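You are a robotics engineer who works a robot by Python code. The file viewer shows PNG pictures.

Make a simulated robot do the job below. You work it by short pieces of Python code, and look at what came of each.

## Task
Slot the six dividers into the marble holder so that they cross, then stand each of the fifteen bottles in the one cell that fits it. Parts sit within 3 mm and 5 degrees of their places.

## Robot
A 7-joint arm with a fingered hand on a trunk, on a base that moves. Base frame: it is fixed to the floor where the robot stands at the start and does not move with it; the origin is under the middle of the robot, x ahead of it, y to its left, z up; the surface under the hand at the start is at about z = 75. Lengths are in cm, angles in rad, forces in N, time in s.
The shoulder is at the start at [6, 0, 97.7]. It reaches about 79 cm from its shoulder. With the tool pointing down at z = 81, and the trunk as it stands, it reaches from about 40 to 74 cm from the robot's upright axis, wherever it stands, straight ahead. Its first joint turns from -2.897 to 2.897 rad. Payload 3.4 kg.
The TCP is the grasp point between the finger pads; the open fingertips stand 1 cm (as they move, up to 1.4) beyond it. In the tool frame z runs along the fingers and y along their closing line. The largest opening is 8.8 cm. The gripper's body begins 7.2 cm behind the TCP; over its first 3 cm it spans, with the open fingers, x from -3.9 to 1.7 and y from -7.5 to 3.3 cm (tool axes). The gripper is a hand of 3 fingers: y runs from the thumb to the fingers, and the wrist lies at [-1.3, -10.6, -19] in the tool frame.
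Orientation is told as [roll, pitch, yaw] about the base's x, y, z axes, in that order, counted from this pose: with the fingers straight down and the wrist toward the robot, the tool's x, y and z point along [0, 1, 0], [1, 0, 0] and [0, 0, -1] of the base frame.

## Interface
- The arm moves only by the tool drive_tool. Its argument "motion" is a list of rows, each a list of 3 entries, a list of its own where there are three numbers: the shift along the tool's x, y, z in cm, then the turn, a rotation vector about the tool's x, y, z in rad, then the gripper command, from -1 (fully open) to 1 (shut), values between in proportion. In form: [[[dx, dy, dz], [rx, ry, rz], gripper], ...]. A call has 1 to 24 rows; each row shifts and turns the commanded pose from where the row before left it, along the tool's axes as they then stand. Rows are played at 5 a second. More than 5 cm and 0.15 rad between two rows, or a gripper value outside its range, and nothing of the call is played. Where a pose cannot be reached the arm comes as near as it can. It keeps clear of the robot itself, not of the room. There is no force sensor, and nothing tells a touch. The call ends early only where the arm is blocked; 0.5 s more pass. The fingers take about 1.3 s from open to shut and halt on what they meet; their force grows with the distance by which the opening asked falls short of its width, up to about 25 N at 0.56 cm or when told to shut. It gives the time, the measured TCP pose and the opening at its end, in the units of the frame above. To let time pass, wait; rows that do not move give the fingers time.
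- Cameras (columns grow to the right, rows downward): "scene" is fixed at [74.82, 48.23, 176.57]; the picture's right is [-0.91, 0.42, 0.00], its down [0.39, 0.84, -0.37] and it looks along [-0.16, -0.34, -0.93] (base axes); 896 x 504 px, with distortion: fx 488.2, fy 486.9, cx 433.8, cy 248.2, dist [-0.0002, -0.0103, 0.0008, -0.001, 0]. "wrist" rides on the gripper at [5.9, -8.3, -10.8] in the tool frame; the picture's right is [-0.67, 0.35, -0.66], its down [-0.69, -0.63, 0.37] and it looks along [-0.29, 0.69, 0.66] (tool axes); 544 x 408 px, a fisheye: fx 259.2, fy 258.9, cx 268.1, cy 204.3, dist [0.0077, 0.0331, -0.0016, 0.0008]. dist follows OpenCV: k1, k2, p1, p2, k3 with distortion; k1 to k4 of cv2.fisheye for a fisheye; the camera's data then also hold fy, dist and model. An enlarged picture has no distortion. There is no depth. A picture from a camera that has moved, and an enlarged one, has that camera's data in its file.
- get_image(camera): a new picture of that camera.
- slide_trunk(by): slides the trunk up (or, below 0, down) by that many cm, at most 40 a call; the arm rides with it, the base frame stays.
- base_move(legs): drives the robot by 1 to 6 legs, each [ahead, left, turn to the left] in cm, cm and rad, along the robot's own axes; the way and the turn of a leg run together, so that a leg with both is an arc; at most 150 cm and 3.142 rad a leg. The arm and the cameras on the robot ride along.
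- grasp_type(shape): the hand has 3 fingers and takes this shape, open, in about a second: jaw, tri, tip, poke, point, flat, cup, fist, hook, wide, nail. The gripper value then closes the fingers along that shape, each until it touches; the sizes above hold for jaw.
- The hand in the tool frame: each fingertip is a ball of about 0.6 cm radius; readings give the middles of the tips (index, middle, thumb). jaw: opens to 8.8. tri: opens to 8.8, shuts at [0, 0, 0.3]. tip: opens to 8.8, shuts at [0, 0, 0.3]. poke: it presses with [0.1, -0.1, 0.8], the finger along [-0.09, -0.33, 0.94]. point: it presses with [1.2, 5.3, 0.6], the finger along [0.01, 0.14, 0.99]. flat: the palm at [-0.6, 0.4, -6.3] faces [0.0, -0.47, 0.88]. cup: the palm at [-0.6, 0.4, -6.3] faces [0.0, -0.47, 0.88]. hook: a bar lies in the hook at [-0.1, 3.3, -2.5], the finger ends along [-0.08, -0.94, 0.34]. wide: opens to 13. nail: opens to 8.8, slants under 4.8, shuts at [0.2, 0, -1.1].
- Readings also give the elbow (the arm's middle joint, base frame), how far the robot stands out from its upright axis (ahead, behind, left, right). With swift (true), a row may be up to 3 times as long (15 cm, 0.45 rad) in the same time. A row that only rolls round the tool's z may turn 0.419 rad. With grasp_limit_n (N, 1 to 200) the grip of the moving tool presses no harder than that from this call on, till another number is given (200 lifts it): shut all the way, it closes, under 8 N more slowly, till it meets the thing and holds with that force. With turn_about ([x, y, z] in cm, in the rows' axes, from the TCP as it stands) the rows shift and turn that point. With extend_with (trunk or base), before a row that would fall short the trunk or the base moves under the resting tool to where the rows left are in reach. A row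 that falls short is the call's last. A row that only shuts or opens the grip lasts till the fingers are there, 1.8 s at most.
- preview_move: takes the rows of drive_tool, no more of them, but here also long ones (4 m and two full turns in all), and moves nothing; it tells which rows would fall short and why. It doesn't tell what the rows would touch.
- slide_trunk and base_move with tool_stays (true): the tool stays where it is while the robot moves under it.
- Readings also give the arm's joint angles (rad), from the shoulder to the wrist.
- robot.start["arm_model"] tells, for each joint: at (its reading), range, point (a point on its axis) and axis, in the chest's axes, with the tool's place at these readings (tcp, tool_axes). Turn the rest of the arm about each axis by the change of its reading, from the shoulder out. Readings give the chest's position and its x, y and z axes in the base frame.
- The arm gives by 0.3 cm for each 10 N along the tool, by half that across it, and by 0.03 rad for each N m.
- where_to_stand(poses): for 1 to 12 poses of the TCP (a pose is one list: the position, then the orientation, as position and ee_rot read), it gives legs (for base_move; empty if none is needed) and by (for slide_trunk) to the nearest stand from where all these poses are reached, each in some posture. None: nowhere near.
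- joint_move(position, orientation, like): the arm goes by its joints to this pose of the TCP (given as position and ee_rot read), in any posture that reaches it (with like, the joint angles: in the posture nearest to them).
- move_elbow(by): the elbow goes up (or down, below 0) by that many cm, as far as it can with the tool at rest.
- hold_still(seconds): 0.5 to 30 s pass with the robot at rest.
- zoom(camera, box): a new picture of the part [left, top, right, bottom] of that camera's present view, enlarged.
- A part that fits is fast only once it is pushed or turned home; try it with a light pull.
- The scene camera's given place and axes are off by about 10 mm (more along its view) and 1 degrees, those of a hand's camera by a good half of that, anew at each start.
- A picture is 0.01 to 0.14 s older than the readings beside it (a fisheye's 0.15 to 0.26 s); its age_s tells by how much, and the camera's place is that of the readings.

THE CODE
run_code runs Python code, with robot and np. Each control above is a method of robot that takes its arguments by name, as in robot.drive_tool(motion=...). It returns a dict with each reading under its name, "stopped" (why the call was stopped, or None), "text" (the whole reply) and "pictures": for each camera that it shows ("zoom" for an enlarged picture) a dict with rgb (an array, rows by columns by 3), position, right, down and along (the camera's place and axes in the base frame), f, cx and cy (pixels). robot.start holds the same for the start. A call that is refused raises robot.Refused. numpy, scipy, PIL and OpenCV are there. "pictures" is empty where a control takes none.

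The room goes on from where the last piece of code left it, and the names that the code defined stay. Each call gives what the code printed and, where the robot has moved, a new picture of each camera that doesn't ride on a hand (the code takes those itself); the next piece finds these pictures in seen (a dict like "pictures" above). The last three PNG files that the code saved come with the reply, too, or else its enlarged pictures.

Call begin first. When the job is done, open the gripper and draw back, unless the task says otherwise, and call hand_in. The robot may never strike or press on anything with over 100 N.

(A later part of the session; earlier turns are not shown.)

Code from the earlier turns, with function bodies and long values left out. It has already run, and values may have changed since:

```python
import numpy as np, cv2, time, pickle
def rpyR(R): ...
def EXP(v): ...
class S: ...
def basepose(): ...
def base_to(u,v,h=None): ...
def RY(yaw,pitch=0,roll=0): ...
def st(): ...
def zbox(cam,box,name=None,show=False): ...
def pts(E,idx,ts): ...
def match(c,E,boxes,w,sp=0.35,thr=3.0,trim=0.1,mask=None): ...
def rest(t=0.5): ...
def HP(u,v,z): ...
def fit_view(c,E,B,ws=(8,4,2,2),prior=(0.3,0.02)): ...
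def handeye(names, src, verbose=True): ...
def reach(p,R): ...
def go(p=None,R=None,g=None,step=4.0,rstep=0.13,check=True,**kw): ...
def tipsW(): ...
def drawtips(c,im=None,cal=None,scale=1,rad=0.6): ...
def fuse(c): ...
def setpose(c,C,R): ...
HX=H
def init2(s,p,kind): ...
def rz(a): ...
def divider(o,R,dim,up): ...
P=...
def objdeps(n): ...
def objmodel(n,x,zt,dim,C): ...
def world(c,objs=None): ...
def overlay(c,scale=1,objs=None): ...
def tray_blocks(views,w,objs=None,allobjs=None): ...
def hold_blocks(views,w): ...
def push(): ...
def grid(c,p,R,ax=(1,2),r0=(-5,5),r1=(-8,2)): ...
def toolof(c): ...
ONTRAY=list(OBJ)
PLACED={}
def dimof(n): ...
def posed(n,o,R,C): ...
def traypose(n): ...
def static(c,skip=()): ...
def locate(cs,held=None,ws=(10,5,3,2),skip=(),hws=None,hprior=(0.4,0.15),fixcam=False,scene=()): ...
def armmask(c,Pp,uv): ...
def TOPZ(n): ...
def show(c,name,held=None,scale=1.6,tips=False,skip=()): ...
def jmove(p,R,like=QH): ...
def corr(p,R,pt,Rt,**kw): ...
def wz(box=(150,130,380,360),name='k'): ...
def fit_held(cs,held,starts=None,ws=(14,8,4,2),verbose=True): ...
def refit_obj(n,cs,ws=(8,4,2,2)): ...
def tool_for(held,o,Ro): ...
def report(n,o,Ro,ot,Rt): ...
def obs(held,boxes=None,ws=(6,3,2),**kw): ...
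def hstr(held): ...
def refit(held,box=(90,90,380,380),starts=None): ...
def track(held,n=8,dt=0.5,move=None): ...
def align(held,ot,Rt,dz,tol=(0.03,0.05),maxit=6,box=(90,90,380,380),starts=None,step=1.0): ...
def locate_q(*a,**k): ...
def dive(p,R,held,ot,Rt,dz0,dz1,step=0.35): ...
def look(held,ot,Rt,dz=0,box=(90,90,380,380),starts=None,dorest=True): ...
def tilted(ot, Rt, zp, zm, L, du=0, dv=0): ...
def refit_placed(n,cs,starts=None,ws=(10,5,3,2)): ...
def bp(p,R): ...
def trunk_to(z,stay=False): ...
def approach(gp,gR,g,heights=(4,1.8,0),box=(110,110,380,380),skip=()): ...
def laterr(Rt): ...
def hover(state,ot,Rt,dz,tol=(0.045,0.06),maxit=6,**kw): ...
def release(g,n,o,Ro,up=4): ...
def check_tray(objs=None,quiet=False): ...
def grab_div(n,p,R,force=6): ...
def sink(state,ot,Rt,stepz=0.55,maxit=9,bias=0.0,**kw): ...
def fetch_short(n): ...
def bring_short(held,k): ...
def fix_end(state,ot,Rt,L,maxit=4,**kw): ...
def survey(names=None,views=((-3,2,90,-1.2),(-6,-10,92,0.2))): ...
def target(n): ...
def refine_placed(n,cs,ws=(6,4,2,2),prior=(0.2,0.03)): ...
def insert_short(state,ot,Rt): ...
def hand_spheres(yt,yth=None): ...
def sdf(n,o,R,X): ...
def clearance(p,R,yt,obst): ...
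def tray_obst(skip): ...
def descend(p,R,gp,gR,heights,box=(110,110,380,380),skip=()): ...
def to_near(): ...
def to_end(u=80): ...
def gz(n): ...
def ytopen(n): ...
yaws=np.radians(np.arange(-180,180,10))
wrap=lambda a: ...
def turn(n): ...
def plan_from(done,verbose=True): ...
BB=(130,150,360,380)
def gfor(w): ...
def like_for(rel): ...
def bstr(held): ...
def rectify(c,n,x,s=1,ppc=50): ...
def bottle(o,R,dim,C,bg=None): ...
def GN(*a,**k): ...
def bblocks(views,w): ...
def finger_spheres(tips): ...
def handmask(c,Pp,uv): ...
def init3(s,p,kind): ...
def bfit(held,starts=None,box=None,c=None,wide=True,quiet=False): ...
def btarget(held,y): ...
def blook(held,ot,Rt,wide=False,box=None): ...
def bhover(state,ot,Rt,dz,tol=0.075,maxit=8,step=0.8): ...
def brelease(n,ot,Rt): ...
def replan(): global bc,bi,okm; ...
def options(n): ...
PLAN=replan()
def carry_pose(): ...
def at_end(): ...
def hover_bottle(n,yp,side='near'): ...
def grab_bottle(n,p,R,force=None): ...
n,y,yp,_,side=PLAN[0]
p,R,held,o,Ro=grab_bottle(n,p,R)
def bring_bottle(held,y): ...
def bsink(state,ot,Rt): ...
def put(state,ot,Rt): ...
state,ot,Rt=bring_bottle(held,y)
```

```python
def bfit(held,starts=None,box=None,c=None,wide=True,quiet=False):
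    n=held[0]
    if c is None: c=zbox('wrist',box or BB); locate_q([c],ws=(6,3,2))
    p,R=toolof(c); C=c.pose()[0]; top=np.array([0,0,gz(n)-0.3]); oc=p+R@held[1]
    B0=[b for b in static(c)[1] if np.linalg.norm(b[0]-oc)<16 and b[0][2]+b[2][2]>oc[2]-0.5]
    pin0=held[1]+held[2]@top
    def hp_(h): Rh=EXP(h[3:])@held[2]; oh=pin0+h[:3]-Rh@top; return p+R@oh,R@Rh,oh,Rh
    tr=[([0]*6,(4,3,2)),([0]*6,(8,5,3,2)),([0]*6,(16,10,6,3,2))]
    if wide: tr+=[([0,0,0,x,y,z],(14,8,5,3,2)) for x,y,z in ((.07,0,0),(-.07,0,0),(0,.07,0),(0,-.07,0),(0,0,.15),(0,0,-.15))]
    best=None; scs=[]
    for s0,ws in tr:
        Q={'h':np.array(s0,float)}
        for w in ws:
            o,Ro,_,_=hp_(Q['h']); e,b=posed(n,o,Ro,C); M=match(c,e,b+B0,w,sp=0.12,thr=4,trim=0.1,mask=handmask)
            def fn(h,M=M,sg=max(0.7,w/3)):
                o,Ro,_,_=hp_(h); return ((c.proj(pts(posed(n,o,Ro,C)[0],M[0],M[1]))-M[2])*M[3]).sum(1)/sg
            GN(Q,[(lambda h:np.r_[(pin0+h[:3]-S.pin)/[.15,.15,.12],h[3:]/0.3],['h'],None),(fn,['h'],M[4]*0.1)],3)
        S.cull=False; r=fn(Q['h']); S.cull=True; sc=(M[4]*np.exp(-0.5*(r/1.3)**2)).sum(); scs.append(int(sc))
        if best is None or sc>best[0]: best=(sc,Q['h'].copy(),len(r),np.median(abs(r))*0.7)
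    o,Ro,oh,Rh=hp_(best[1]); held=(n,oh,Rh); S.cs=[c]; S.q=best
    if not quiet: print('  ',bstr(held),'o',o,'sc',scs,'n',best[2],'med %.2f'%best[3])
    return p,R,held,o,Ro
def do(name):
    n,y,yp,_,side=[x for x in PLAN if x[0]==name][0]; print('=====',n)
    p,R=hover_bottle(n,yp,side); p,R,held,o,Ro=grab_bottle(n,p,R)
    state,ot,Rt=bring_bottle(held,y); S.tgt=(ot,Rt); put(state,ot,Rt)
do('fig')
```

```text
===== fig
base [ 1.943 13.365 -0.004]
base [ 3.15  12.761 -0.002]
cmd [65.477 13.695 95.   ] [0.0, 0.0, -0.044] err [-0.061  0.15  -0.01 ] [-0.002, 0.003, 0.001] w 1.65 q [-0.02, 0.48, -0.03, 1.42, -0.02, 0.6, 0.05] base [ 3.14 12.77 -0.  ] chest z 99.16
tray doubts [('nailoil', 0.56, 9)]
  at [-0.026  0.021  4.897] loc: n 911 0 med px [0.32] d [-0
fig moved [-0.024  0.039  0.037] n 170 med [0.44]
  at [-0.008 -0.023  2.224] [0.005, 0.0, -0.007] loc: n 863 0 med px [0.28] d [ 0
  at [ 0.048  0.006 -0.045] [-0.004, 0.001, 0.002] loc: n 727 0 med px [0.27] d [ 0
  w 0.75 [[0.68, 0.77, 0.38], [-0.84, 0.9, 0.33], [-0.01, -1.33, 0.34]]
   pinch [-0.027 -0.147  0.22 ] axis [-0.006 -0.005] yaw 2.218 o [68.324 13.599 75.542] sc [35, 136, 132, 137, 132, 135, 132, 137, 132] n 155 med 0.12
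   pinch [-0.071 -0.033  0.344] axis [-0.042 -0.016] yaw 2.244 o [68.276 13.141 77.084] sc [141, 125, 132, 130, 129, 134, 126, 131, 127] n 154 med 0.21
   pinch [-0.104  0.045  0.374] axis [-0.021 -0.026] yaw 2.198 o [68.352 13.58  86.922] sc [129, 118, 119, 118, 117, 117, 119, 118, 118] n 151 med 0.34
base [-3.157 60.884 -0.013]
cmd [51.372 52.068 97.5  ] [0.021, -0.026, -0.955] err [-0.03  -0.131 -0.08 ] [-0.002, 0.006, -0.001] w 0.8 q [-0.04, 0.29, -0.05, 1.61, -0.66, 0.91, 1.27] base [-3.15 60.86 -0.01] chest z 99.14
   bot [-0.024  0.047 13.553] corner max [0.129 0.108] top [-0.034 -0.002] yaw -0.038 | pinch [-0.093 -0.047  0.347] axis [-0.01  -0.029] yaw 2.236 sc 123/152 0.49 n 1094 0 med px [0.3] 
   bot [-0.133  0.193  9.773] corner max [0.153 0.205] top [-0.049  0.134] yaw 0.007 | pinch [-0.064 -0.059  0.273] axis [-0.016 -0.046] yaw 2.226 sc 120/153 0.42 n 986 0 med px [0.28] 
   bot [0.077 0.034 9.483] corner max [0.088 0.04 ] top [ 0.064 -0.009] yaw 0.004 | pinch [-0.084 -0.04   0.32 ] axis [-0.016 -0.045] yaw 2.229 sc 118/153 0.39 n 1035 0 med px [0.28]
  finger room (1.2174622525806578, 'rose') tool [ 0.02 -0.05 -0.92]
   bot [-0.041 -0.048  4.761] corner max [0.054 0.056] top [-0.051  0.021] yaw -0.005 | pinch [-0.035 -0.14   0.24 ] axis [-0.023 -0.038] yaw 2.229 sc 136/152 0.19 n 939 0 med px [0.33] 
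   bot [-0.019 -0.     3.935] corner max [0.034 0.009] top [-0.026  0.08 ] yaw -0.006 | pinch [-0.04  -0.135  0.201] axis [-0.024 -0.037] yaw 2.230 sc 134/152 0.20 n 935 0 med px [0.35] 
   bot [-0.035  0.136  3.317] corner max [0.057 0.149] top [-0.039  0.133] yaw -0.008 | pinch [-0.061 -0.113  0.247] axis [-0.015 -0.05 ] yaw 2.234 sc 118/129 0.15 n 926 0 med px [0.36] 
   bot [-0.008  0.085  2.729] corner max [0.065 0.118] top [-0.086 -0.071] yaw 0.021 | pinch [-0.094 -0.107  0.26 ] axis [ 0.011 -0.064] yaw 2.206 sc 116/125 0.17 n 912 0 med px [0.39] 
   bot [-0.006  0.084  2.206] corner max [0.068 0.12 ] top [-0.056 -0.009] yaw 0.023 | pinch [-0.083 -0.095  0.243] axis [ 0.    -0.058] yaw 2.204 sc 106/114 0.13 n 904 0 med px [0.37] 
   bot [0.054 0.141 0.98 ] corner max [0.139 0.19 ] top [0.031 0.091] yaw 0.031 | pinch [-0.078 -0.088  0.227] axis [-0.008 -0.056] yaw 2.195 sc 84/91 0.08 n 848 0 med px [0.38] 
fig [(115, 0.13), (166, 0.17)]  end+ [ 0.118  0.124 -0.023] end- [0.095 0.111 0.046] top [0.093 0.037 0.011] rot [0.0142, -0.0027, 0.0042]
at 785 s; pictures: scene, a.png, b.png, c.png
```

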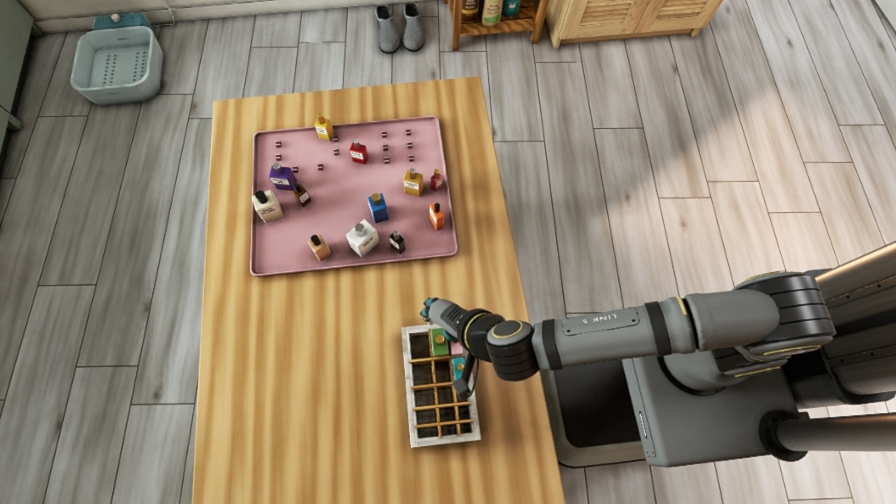

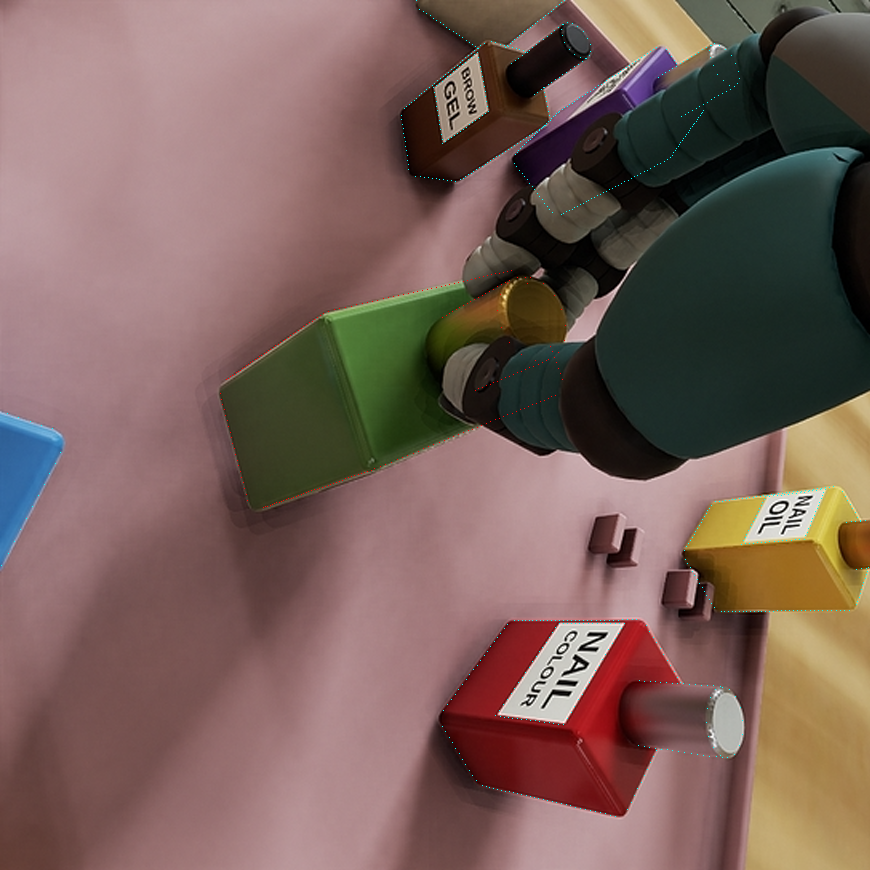

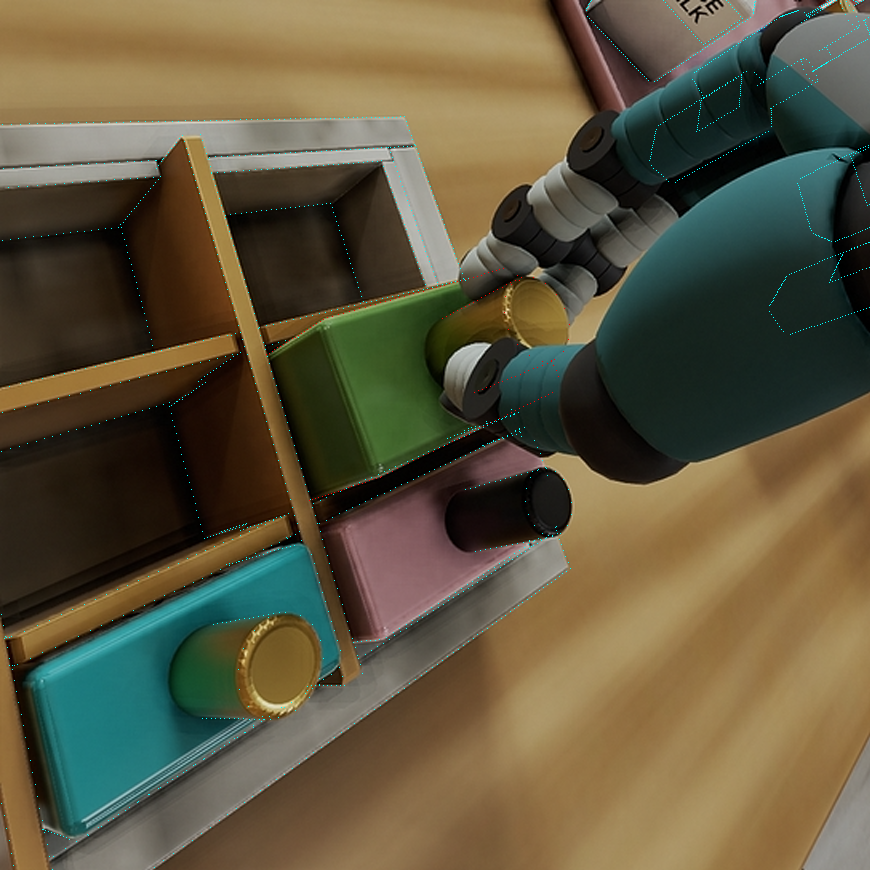

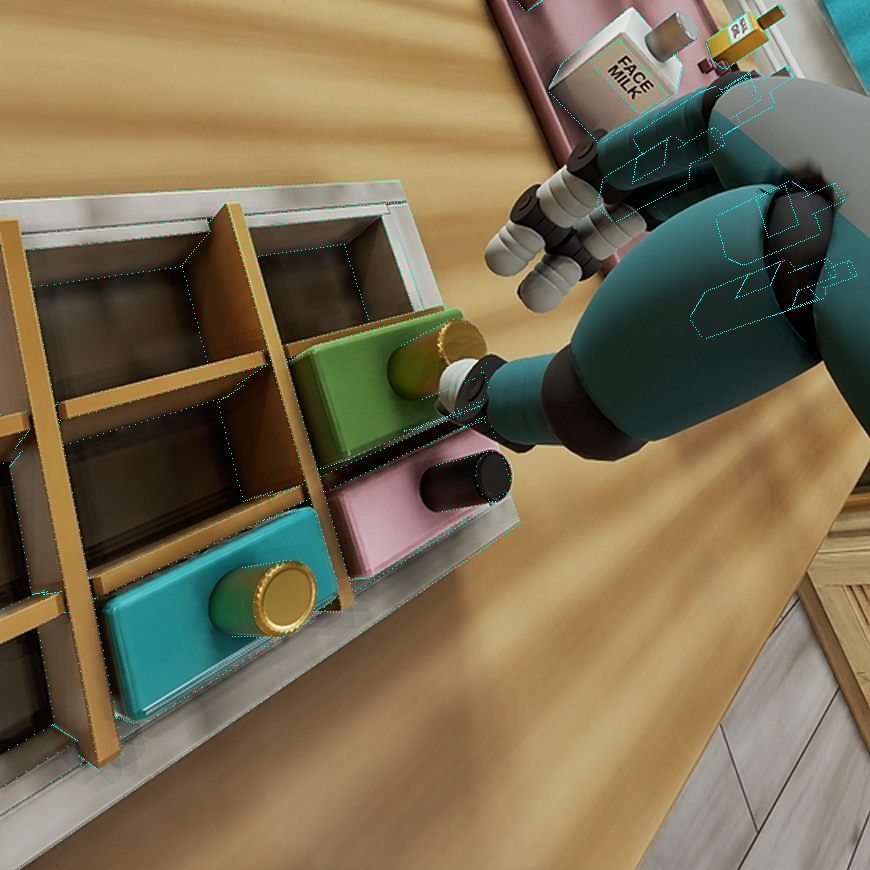

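```python
do('gloss')
```

```text
===== gloss
base [-7.818  3.672  0.   ]
base [-6.157  3.837 -0.001]
cmd [44.627 13.99  95.   ] [0.0, 0.0, 1.024] err [ 0.001 -0.019  0.   ] [-0.002, 0.001, -0.004] w 2.35 q [0.22, 0.39, 0.26, 1.8, 0.7, 0.73, -1.49] base [-6.17  3.83 -0.  ] chest z 106.03
tray doubts []
  at [-0.029 -0.101  5.037] loc: n 787 0 med px [0.22] d [ 0
gloss moved [ 0.001 -0.007 -0.011] n 119 med [0.25]
  at [ 0.134 -0.05   2.24 ] [-0.003, 0.002, -0.003] loc: n 596 0 med px [0.25] d [ 0
  at [-0.095  0.069 -0.124] [0.003, -0.006, 0.006] loc: n 463 0 med px [0.23] d [ 0
  w 0.64 [[0.71, 0.43, 0.27], [-0.78, 0.88, 0.39], [0.03, -1.13, 0.11]]
   pinch [-0.108 -0.124  0.161] axis [ 0.014 -0.001] yaw 1.990 o [47.518 13.98  75.551] sc [71, 79, 77, 72, 78, 79, 81, 71, 78] n 97 med 0.21
   pinch [-0.067 -0.141  0.193] axis [0.006 0.009] yaw 2.017 o [47.563 14.074 76.95 ] sc [75, 74, 65, 73, 71, 71, 73, 74, 69] n 102 med 0.56
   pinch [-0.123 -0.153  0.166] axis [ 0.012 -0.01 ] yaw 1.962 o [47.537 14.052 87.598] sc [77, 76, 71, 61, 72, 72, 70, 72, 71] n 96 med 0.26
base [-5.561 61.286 -0.009]
cmd [48.398 68.548 97.5  ] [-0.012, -0.01, 0.381] err [-0.114 -0.019 -0.03 ] [-0.003, -0.003, 0.004] w 0.54 q [0.07, 0.17, 0.14, 1.74, 0.29, 0.63, -0.52] base [-5.55 61.27 -0.01] chest z 98.17
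   bot [-0.177 -0.018 14.516] corner max [0.24  0.094] top [-0.137 -0.044] yaw 0.066 | pinch [-0.142 -0.106  0.159] axis [ 0.022 -0.019] yaw 1.902 sc 91/100 0.22 n 1933 0 med px [0.24]
   bot [0.092 0.162 9.469] corner max [0.104 0.176] top [0.072 0.16 ] yaw 0.012 | pinch [-0.111 -0.132  0.168] axis [ 0.018 -0.014] yaw 1.886 sc 95/100 0.11 n 1714 0 med px [0.3] 
  finger room (1.2845806562836164, 'LA') tool [-0.02 -0.01  0.3 ]
   bot [ 0.131 -0.067  4.758] corner max [0.137 0.074] top [ 0.167 -0.069] yaw 0.006 | pinch [-0.109 -0.122  0.158] axis [ 0.018 -0.017] yaw 1.883 sc 94/100 0.10 n 1387 0 med px [0.36]
   bot [ 0.061 -0.001  4.716] corner max [0.063 0.003] top [0.058 0.002] yaw -0.002 | pinch [-0.111 -0.122  0.158] axis [ 0.019 -0.018] yaw 1.883 sc 93/100 0.10 n 1378 0 med px [0.38]
   bot [-0.043  0.035  3.931] corner max [0.048 0.041] top [-0.049  0.035] yaw -0.005 | pinch [-0.112 -0.126  0.163] axis [ 0.019 -0.017] yaw 1.886 sc 93/100 0.12 n 1311 0 med px [0.4] 
   bot [-0.016 -0.051  3.325] corner max [0.022 0.058] top [-0.035 -0.057] yaw -0.007 | pinch [-0.108 -0.133  0.165] axis [ 0.02  -0.014] yaw 1.887 sc 92/99 0.13 n 1269 0 med px [0.39]
   bot [-0.111 -0.033  2.709] corner max [0.119 0.043] top [-0.088 -0.035] yaw -0.009 | pinch [-0.103 -0.129  0.182] axis [ 0.021 -0.022] yaw 1.890 sc 92/100 0.17 n 1223 0 med px [0.42]
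   bot [ 0.021 -0.041  2.133] corner max [0.023 0.044] top [ 0.024 -0.083] yaw -0.002 | pinch [-0.097 -0.129  0.178] axis [ 0.028 -0.016] yaw 1.883 sc 81/89 0.16 n 1182 0 med px [0.44]
   bot [-1.11   0.706  1.245] corner max [1.3   0.931] top [-0.277  0.355] yaw 0.180 | pinch [ 0.075 -0.051  0.16 ] axis [ 0.138 -0.157] yaw 1.689 sc 60/100 0.73 n 1059 0 med px [0.46]
gloss [(82, 0.4), (112, 0.39)]  end+ [-0.047  0.019  0.056] end- [-0.022 -0.012  0.073] top [-0.018  0.029  0.064] rot [-0.0052, 0.0035, 0.0136]
at 837 s; pictures: scene, a.png, b.png, c.png
```

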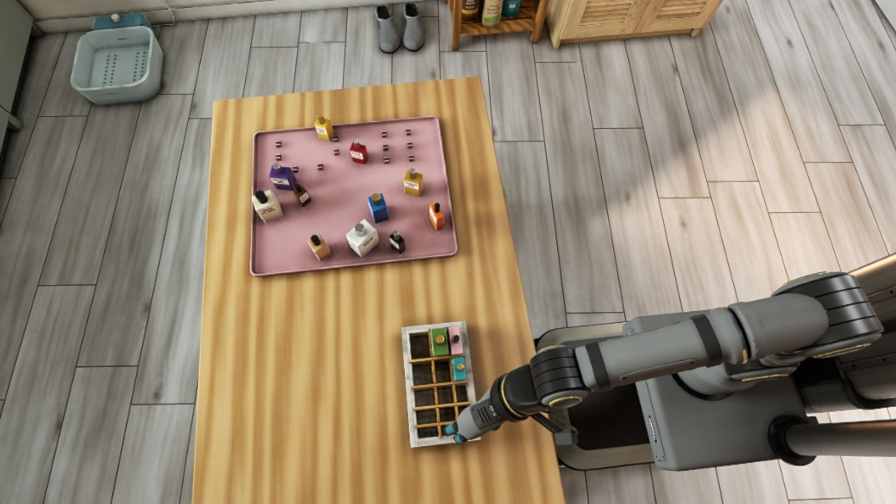

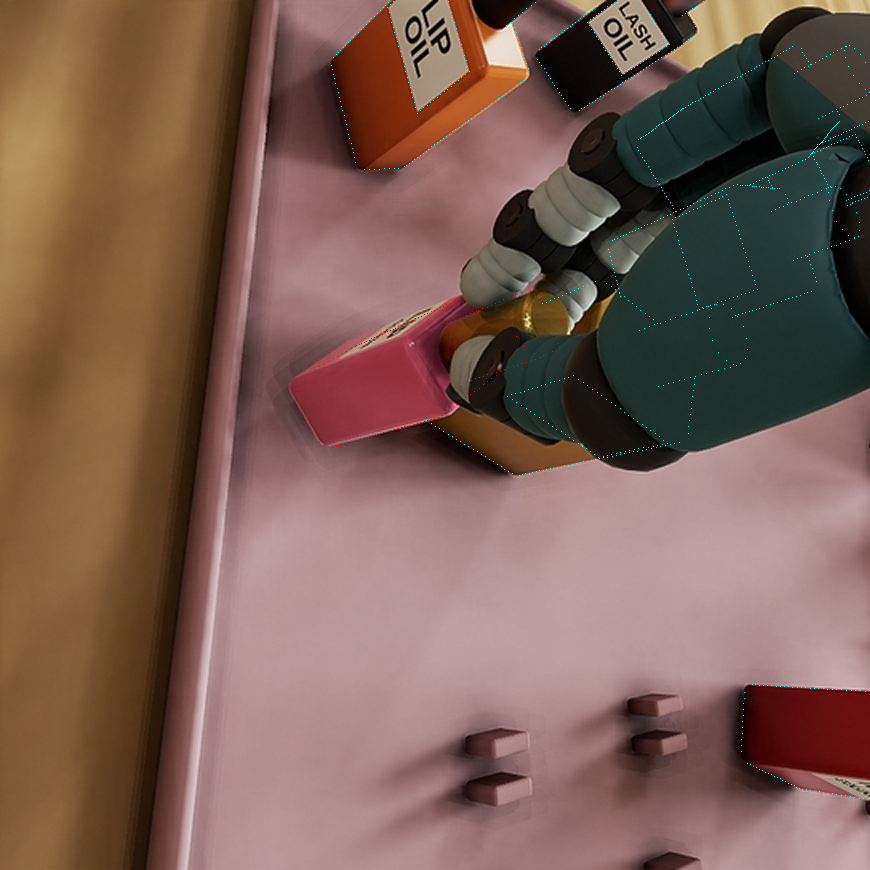

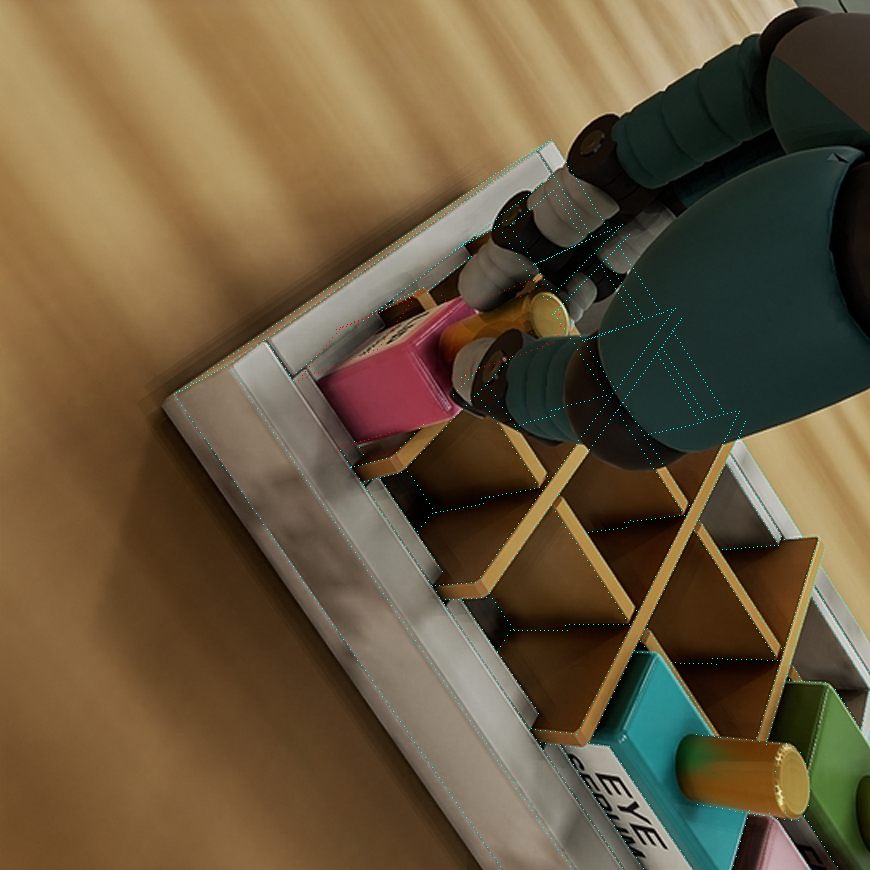

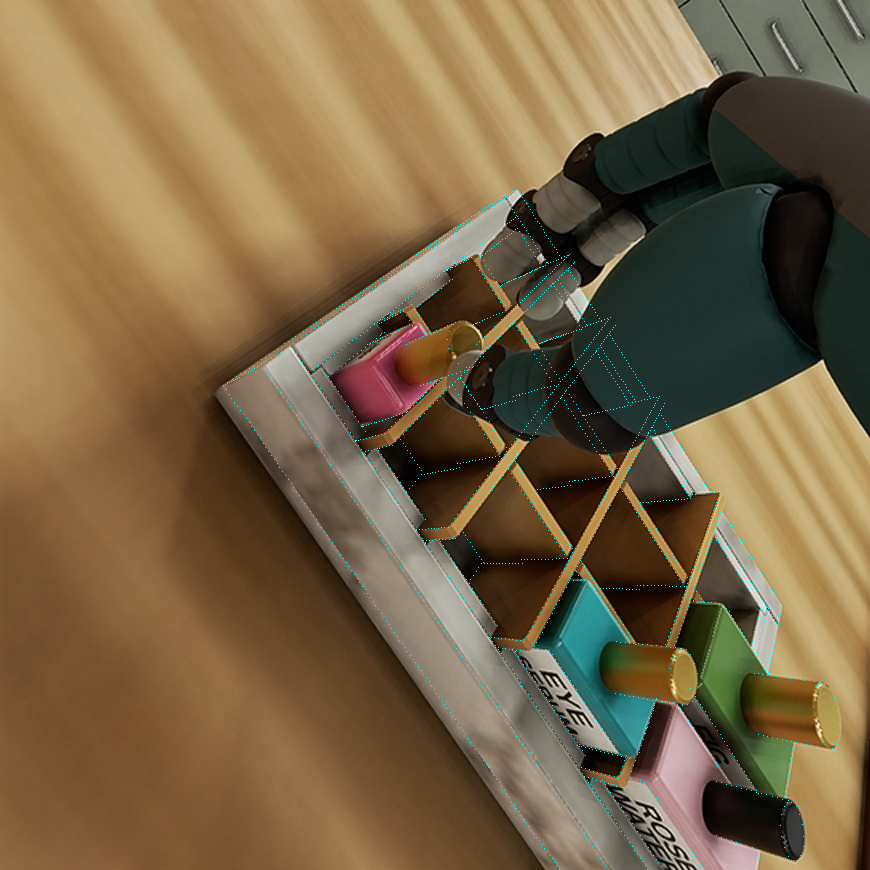

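```python
do('brow')
```

```text
===== brow
base [-11.729  11.578  -0.003]
base [-11.901  10.302   1.544]
base [-12.34  -51.81    1.541]
base [ 84.844 -52.945   1.556]
base [ 86.633 -46.09    1.574]
cmd [78.806 11.4   95.   ] [0.0, 0.0, 2.24] err [ 0.004 -0.067 -0.03 ] [-0.005, -0.004, -0.001] w 1.78 q [0.17, 0.43, 0.22, 1.5, 0.43, 0.74, -0.91] base [ 86.64 -46.1    1.57] chest z 98.92
tray doubts []
  at [-0.108 -0.073  4.87 ] loc: n 1858 0 med px [0.39] d [-
brow moved [0.003 0.002 0.01 ] n 175 med [0.17]
  at [-0.02   0.107  2.191] [-0.003, -0.001, -0.002] loc: n 1517 0 med px [0.43] d [ 
  at [0.013 0.09  0.102] [0.006, -0.003, -0.002] loc: n 1252 0 med px [0.44] d [ 
  w 0.46 [[0.67, 1.03, 0.33], [-0.7, 0.68, 0.37], [0.06, -0.93, 0.32]]
   pinch [0.105 0.179 0.418] axis [ 0.012 -0.038] yaw -3.104 o [78.738 14.358 75.489] sc [149, 180, 180, 180, 163, 180, 180, 180, 180] n 198 med 0.25
   pinch [0.116 0.152 0.41 ] axis [ 0.012 -0.007] yaw 3.119 o [78.74  14.31  76.846] sc [192, 192, 192, 192, 192, 192, 192, 192, 192] n 201 med 0.15
   pinch [0.118 0.175 0.402] axis [ 0.016 -0.029] yaw 3.134 o [78.859 14.019 87.257] sc [189, 189, 189, 189, 121, 189, 189, 189, 189] n 197 med 0.11
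base [ 86.731 -52.023   1.57 ]
base [-10.709 -52.487   1.574]
base [-12.738   9.386   1.596]
base [-11.725  10.022   0.022]
base [-6.414 64.795  0.005]
cmd [48.086 65.473 97.5  ] [-0.017, -0.029, -0.019] err [-0.125  0.12   0.13 ] [0.002, -0.003, -0.002] w 0.33 q [0.16, 0.14, 0.17, 1.8, -0.1, 0.52, 0.09] base [-6.42 64.78  0.01] chest z 98.89
   bot [-0.26   0.031 14.017] corner max [0.276 0.044] top [-0.191  0.02 ] yaw -0.012 | pinch [0.166 0.144 0.347] axis [ 0.015 -0.046] yaw -3.138 sc 181/198 0.20 n 2418 0 med px [0.32]
   bot [-0.115 -0.068  9.625] corner max [0.115 0.069] top [-0.073 -0.058] yaw 0.001 | pinch [0.173 0.15  0.35 ] axis [ 0.013 -0.048] yaw -3.139 sc 177/198 0.23 n 2033 0 med px [0.32]
  finger room (1.4297486944878468, 'gloss') tool [-0.01 -0.05 -0.01]
   bot [ 0.065 -0.005  4.639] corner max [0.074 0.013] top [ 0.101 -0.021] yaw 0.007 | pinch [0.14  0.194 0.417] axis [ 0.02  -0.055] yaw 3.137 sc 167/198 0.38 n 1684 0 med px [0.39]
   bot [0.07  0.043 3.971] corner max [0.087 0.057] top [0.143 0.002] yaw 0.013 | pinch [0.148 0.193 0.399] axis [ 0.025 -0.061] yaw 3.132 sc 165/198 0.35 n 1662 0 med px [0.39]
   bot [0.008 0.052 3.361] corner max [0.018 0.06 ] top [0.069 0.057] yaw 0.007 | pinch [0.181 0.178 0.361] axis [ 0.016 -0.059] yaw 3.137 sc 157/181 0.35 n 1638 0 med px [0.41]
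   bot [ 0.011 -0.05   2.847] corner max [0.026 0.063] top [ 0.073 -0.085] yaw 0.012 | pinch [0.199 0.169 0.339] axis [ 0.024 -0.059] yaw 3.133 sc 159/180 0.32 n 1597 0 med px [0.39]
   bot [ 0.118 -0.082  2.242] corner max [0.129 0.091] top [ 0.018 -0.045] yaw 0.008 | pinch [0.207 0.111 0.331] axis [ 0.009 -0.027] yaw 3.136 sc 147/176 0.34 n 1564 0 med px [0.39]
   bot [0.072 0.024 1.098] corner max [0.087 0.037] top [0.006 0.071] yaw -0.011 | pinch [0.203 0.135 0.343] axis [ 0.008 -0.033] yaw -3.128 sc 124/137 0.25 n 1412 0 med px [0.45]
brow [(145, 0.35), (148, 0.46)]  end+ [0.054 0.073 0.064] end- [0.027 0.049 0.062] top [0.075 0.094 0.063] rot [-0.0063, 0.0068, 0.0105]
at 911 s; pictures: scene, a.png, b.png, c.png
```

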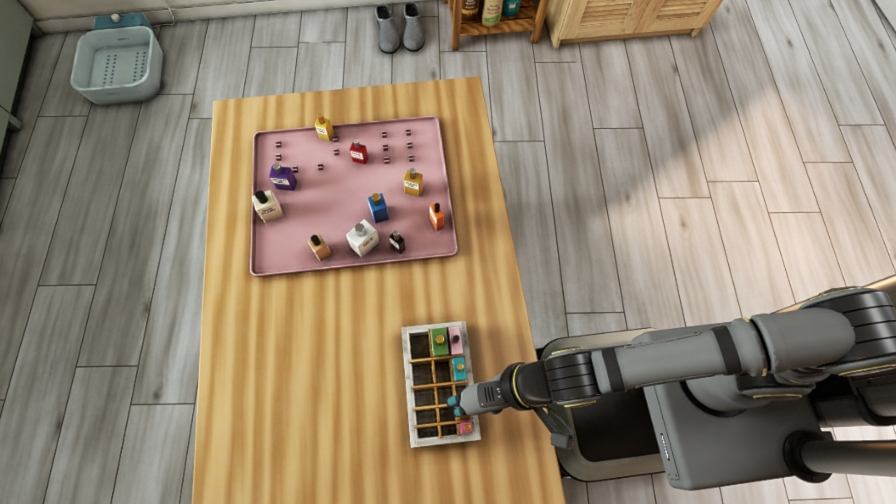

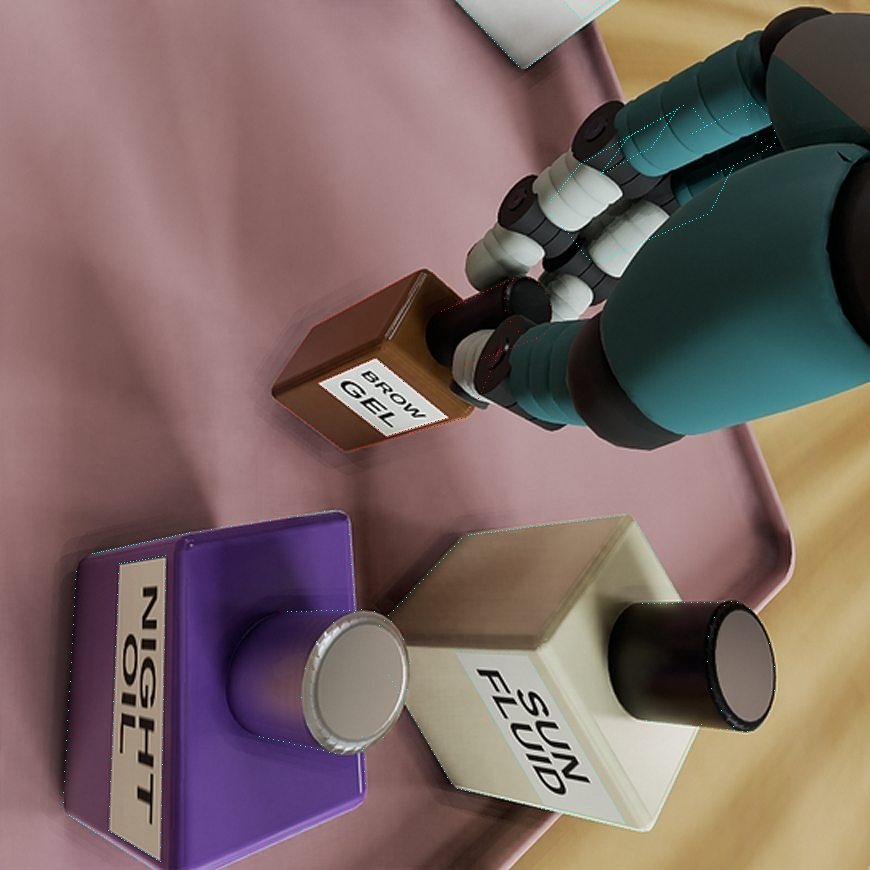

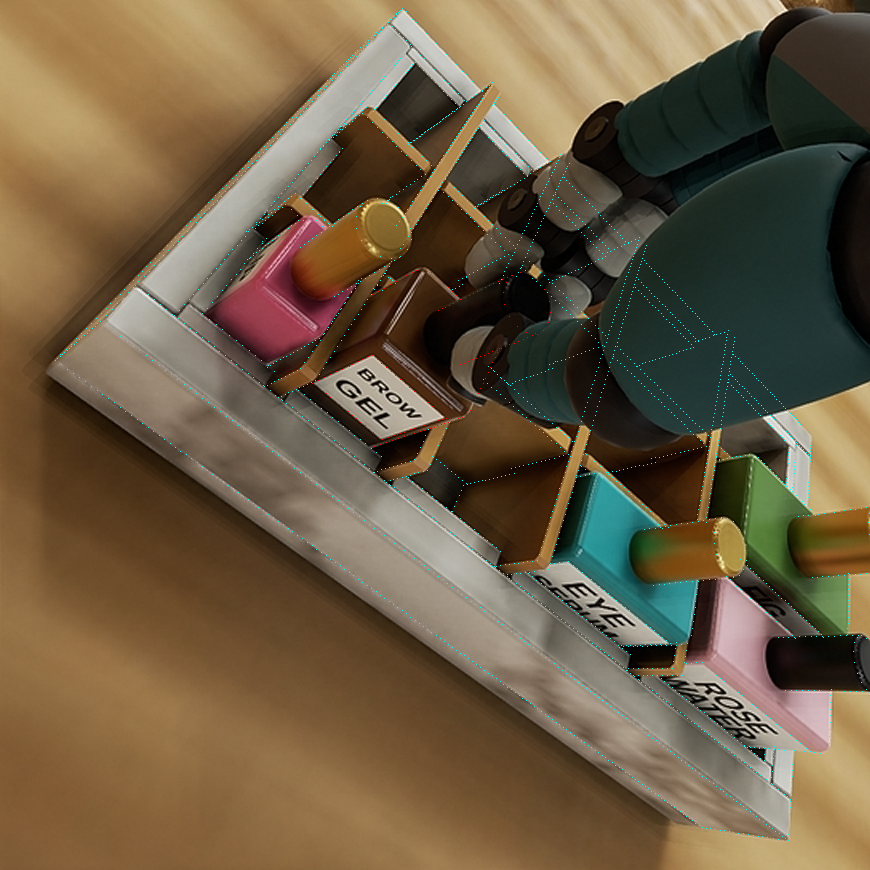

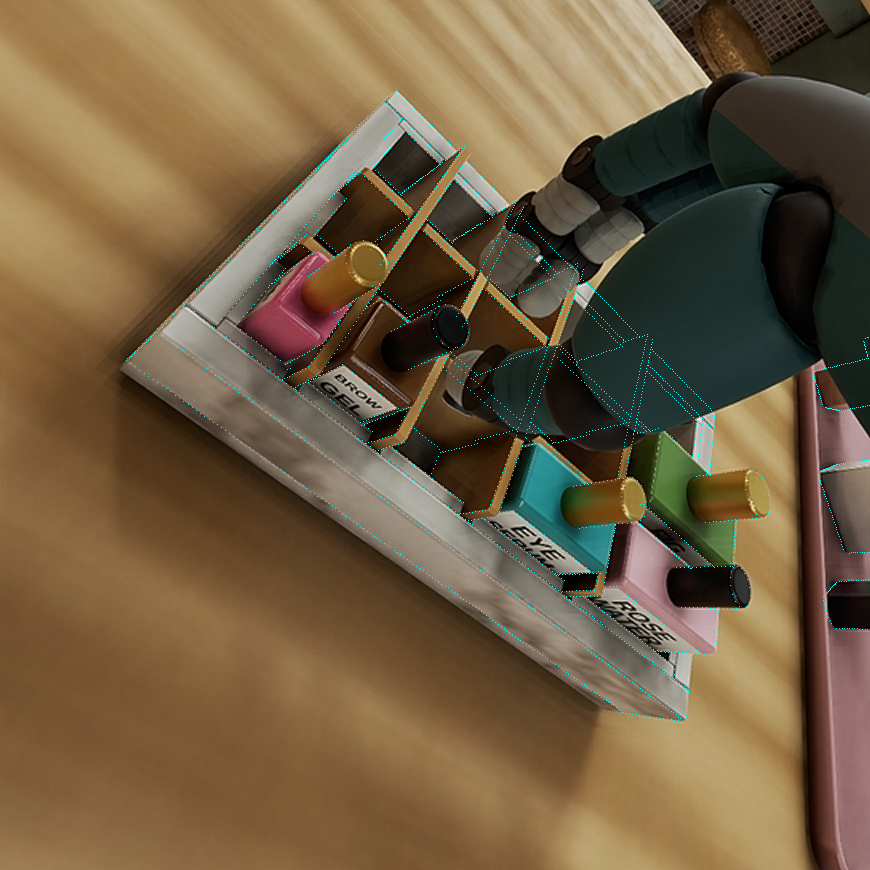

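```python
do('lash')
```

```text
===== lash
base [ 1.745 38.33   0.006]
base [ 3.275 38.894  0.003]
cmd [54.968 28.684 95.   ] [0.0, 0.0, -1.523] err [ 0.006 -0.052  0.02 ] [-0.004, -0.004, -0.002] w 1.7 q [-0.14, 0.52, -0.19, 1.6, -0.64, 1.08, 1.84] base [ 3.27 38.89  0.  ] chest z 106.05
tray doubts [('hair', 0.0, 1), ('toner', 0.24, 17), ('lipoil', 0.0, 1), ('lash', 0.0, 1)]
  at [0.17  0.179 5.022] loc: n 633 0 med px [0.28] d [ 0
lash moved [-0.001  0.002 -0.004] n 182 med [0.22]
  at [-0.071 -0.082  2.095] [0.003, 0.003, 0.003] loc: n 583 0 med px [0.29] d [ 0
  at [-0.145 -0.018 -0.064] [0.002, 0.004, 0.002] loc: n 579 0 med px [0.28] d [-0
  at [-0.023  0.015  0.016] [0.001, -0.005, -0.007] loc: n 571 0 med px [0.25] d [-0
  w 0.6 [[0.76, 0.93, 0.3], [-0.83, 0.8, 0.37], [-0.07, -0.99, 0.25]]
   pinch [0.028 0.158 0.335] axis [-0.002 -0.008] yaw 1.003 o [58.01  28.626 75.491] sc [182, 204, 204, 182, 128, 199, 176, 204, 181] n 214 med 0.12
   pinch [0.011 0.142 0.33 ] axis [ 0.023 -0.032] yaw 0.975 o [58.298 28.796 77.039] sc [211, 211, 211, 211, 128, 203, 161, 211, 211] n 218 med 0.10
   pinch [-0.001  0.161  0.358] axis [ 0.023 -0.035] yaw 0.977 o [58.28  28.751 86.391] sc [198, 199, 198, 199, 183, 199, 199, 199, 199] n 213 med 0.14
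base [-6.426 74.807  0.002]
cmd [51.362 68.448 97.5  ] [-0.023, -0.035, -0.604] err [ 0.031  0.097 -0.15 ] [-0.0, 0.006, 0.001] w 0.39 q [-0.06, 0.32, -0.09, 1.54, -0.5, 0.77, 0.85] base [-6.42 74.8   0.  ] chest z 98.2
   bot [-0.163 -0.132 13.155] corner max [0.181 0.161] top [-0.115 -0.001] yaw 0.019 | pinch [0.006 0.107 0.342] axis [ 0.001 -0.028] yaw 0.962 sc 200/214 0.16 n 2081 0 med px [0.41]
   bot [0.003 0.15  9.65 ] corner max [0.006 0.156] top [-0.017  0.151] yaw -0.004 | pinch [0.004 0.082 0.3  ] axis [ 0.005 -0.027] yaw 0.964 sc 190/214 0.26 n 1792 0 med px [0.44]
  finger room (0.7404465683886639, 'gloss') tool [-0.   -0.03 -0.62]
   bot [-0.05   0.008  4.631] corner max [0.054 0.014] top [-0.056 -0.033] yaw -0.004 | pinch [0.007 0.083 0.273] axis [ 0.01  -0.033] yaw 0.964 sc 183/214 0.33 n 1477 0 med px [0.45]
   bot [ 0.002 -0.044  3.894] corner max [0.009 0.056] top [-0.026 -0.164] yaw -0.008 | pinch [-0.008  0.105  0.322] axis [ 0.023 -0.038] yaw 0.968 sc 180/215 0.26 n 1466 0 med px [0.44]
   bot [ 0.089 -0.02   3.363] corner max [0.096 0.032] top [ 0.121 -0.134] yaw -0.008 | pinch [0.007 0.099 0.293] axis [ 0.017 -0.046] yaw 0.968 sc 186/215 0.33 n 1455 0 med px [0.44]
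   bot [0.066 0.012 2.801] corner max [0.102 0.071] top [ 0.082 -0.1  ] yaw 0.039 | pinch [-0.007  0.088  0.302] axis [ 0.017 -0.044] yaw 0.922 sc 182/212 0.31 n 1418 0 med px [0.43]
   bot [ 0.069 -0.005  2.201] corner max [0.087 0.035] top [0.074 0.012] yaw 0.020 | pinch [0.028 0.076 0.297] axis [ 0.001 -0.029] yaw 0.941 sc 157/182 0.28 n 1385 0 med px [0.43]
   bot [-0.027 -0.034  1.164] corner max [0.042 0.06 ] top [-0.04  -0.048] yaw 0.017 | pinch [0.027 0.087 0.301] axis [ 0.007 -0.03 ] yaw 0.944 sc 135/159 0.30 n 1318 0 med px [0.44]
lash [(164, 0.29), (182, 0.3)]  end+ [0.063 0.045 0.007] end- [ 0.029  0.102 -0.   ] top [0.069 0.008 0.003] rot [0.0108, 0.0038, -0.0189]
at 961 s; pictures: scene, a.png, b.png, c.png
```

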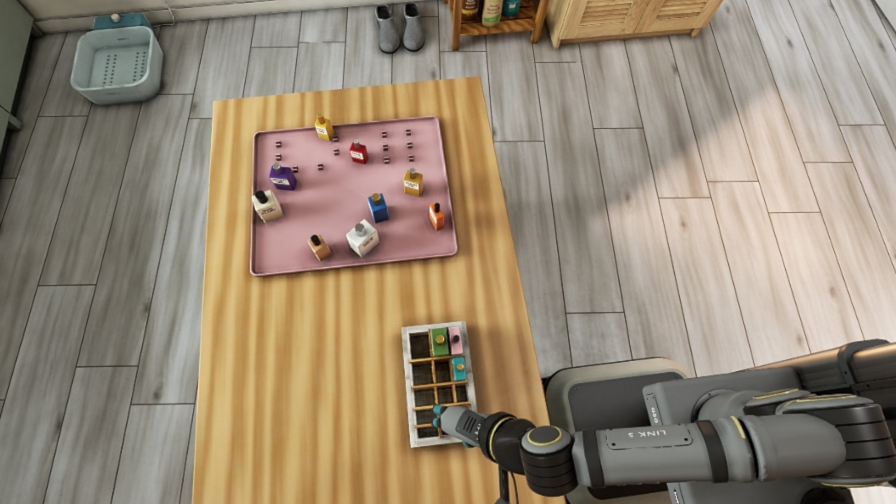

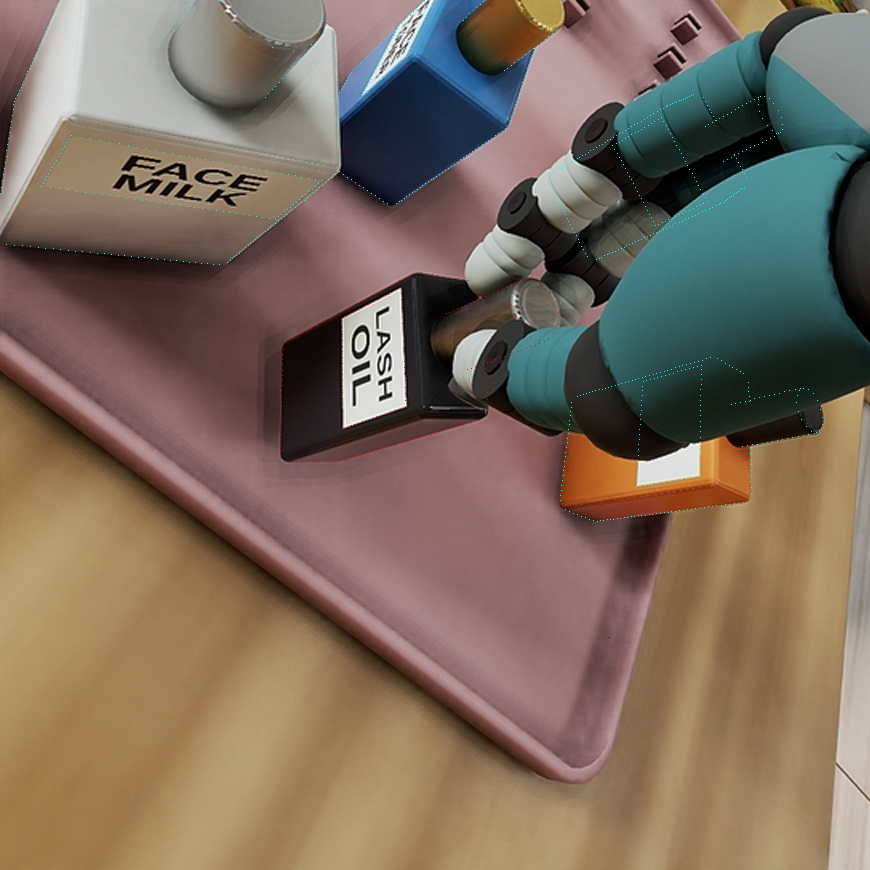

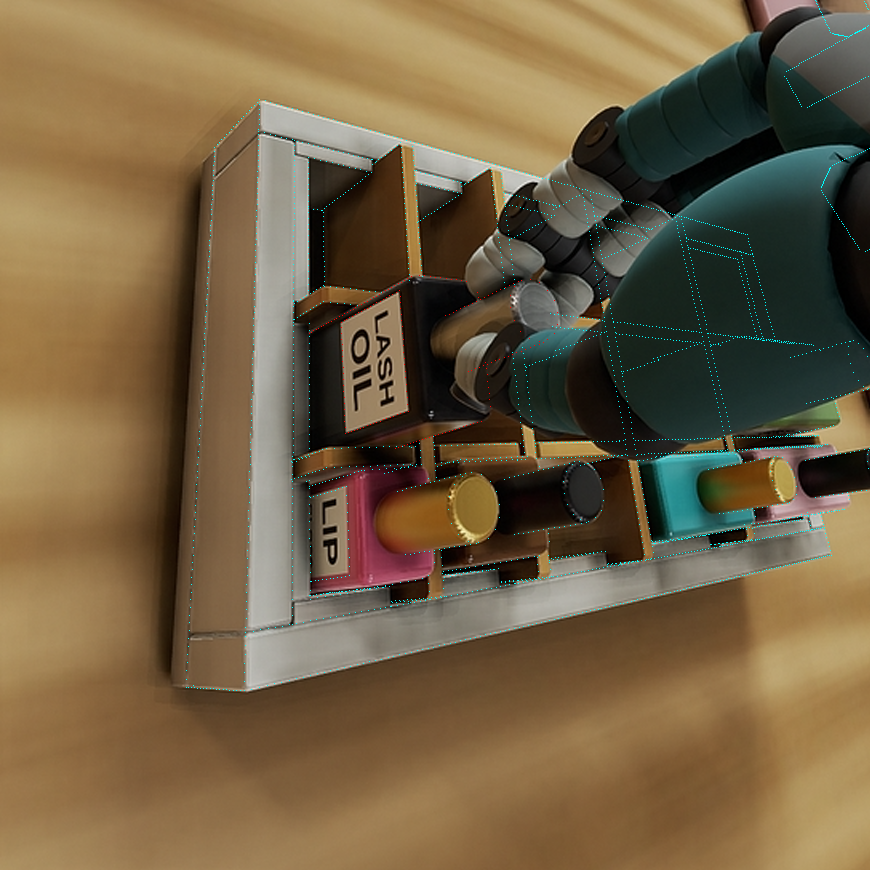

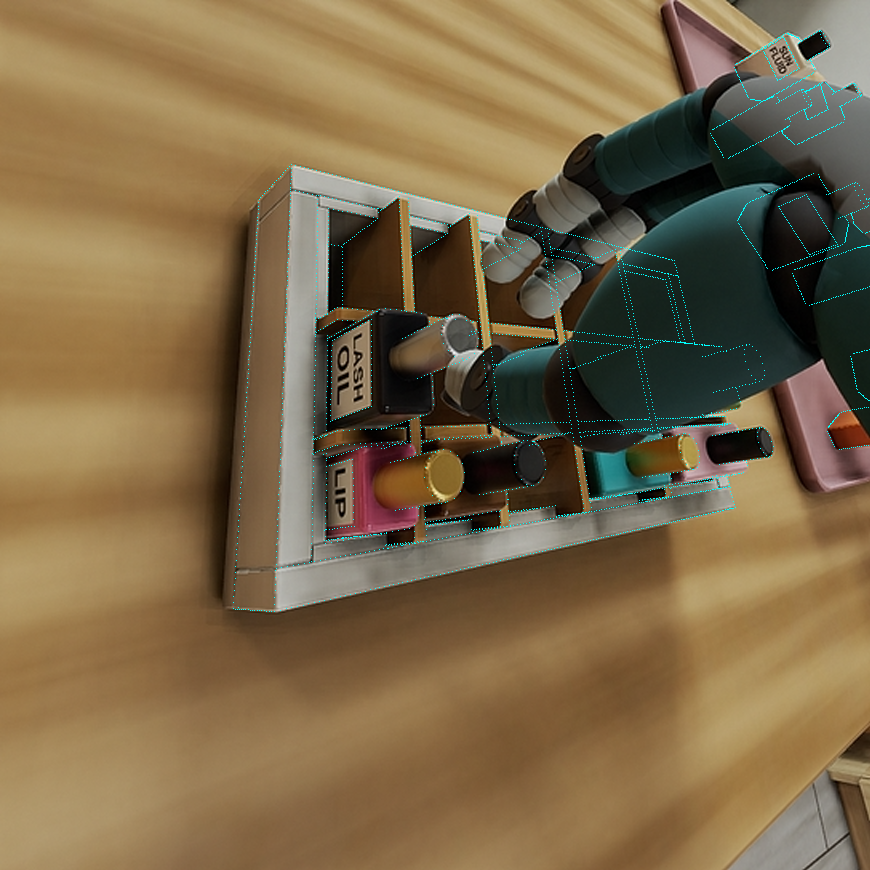

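```python
do('nailoil')
```

```text
===== nailoil
base [-10.669   9.495   0.034]
base [-12.153   9.819   1.555]
base [-12.149 -50.559   1.55 ]
base [ 79.167 -52.087   1.554]
base [ 79.29  -52.109   1.571]
cmd [73.058 -6.442 95.   ] [0.0, 0.0, 2.039] err [ 0.005 -0.044  0.1  ] [0.0, -0.002, -0.003] w 1.87 q [-0.25, -0.07, -0.24, 2.11, 0.49, 0.56, -0.81] base [ 79.29 -52.11   1.57] chest z 99.06
tray doubts []
  at [0.197 0.239 4.91 ] loc: n 1534 0 med px [0.4] d [ 0
nailoil moved [-0.012  0.006 -0.026] n 188 med [0.24]
  at [-0.025 -0.207  2.208] [-0.001, 0.004, 0.0] loc: n 1288 0 med px [0.41] d [ 
  at [-0.21   0.084  0.114] [-0.001, 0.003, 0.0] loc: n 1103 0 med px [0.39] d [ 
  at [ 0.059 -0.053 -0.013] [0.007, -0.007, -0.0] loc: n 1067 0 med px [0.38] d [-
  w 0.63 [[0.7, 1.0, 0.41], [-0.67, 1.11, 0.34], [0.01, -0.87, 0.31]]
   pinch [0.015 0.219 0.227] axis [ 0.022 -0.025] yaw -2.218 o [72.969 -3.494 75.56 ] sc [192, 192, 192, 193, 130, 192, 115, 193, 115] n 212 med 0.27
   pinch [0.028 0.217 0.235] axis [-0.018 -0.044] yaw -2.213 o [73.376 -3.453 76.937] sc [106, 196, 196, 196, 151, 107, 195, 196, 142] n 213 med 0.28
   pinch [-0.012  0.237  0.3  ] axis [ 0.002 -0.038] yaw -2.195 o [73.112 -3.482 86.811] sc [202, 202, 186, 186, 202, 202, 177, 202, 184] n 215 med 0.21
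base [-13.416 -52.541   1.579]
base [-11.856   8.654   1.572]
base [-11.875   9.868  -0.03 ]
base [-5.522 69.79  -0.014]
cmd [51.277 65.703 97.5  ] [-0.002, -0.038, -0.635] err [-0.05  -0.158 -0.07 ] [-0.002, -0.0, -0.003] w 0.68 q [-0.44, 0.31, -0.46, 1.62, -0.41, 0.72, 0.9] base [-5.53 69.78 -0.02] chest z 98.95
   bot [-0.176 -0.098 13.666] corner max [0.182 0.105] top [-0.16  -0.155] yaw -0.005 | pinch [-0.029  0.225  0.226] axis [ 0.011 -0.048] yaw -2.192 sc 183/215 0.28 n 2264 0 med px [0.4] 
   bot [0.013 0.139 9.426] corner max [0.025 0.152] top [0.023 0.091] yaw -0.008 | pinch [-0.022  0.214  0.219] axis [ 0.01  -0.047] yaw -2.188 sc 193/215 0.24 n 1998 0 med px [0.42]
  finger room (0.457825876271861, 'brow') tool [-0.01 -0.05 -0.63]
   bot [0.12  0.056 4.938] corner max [0.129 0.066] top [0.092 0.128] yaw 0.006 | pinch [0.017 0.188 0.162] axis [ 0.002 -0.042] yaw -2.187 sc 179/202 0.16 n 1708 0 med px [0.43]
   bot [ 0.021 -0.062  4.684] corner max [0.024 0.065] top [ 0.028 -0.01 ] yaw -0.002 | pinch [0.024 0.18  0.161] axis [-0.001 -0.037] yaw -2.187 sc 181/199 0.17 n 1674 0 med px [0.43]
   bot [ 0.078 -0.334  3.796] corner max [0.091 0.349] top [ 0.03  -0.065] yaw -0.009 | pinch [0.038 0.168 0.219] axis [-0.028 -0.007] yaw -2.179 sc 149/183 0.19 n 1642 0 med px [0.43]
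   bot [ 0.08  -0.487  3.176] corner max [0.105 0.515] top [-0.079  0.026] yaw -0.017 | pinch [0.08  0.118 0.228] axis [-0.052  0.035] yaw -2.172 sc 129/150 0.23 n 1584 0 med px [0.45]
cmd [51.264 65.837 87.036] [-0.008, -0.04, -0.628] err [ 0.015 -0.033 -0.186] [-0.001, 0.001, 0.001] w 0.68 q [-0.48, 0.48, -0.51, 1.77, -0.48, 0.44, 1.08] base [-5.53 69.78 -0.02] chest z 98.95
Traceback (most recent call last):
  File "code90", line 1, in <module>
    do('nailoil')
    ~~^^^^^^^^^^^
  File "code86", line 26, in do
    state,ot,Rt=bring_bottle(held,y); S.tgt=(ot,Rt); put(state,ot,Rt)
                                                     ~~~^^^^^^^^^^^^^
  File "code85", line 39, in put
    if not ok: st(); raise RuntimeError('not in')
                     ^^^^^^^^^^^^^^^^^^^^^^^^^^^^
RuntimeError: not in
at 1024 s; pictures: scene, a.png, b.png
```

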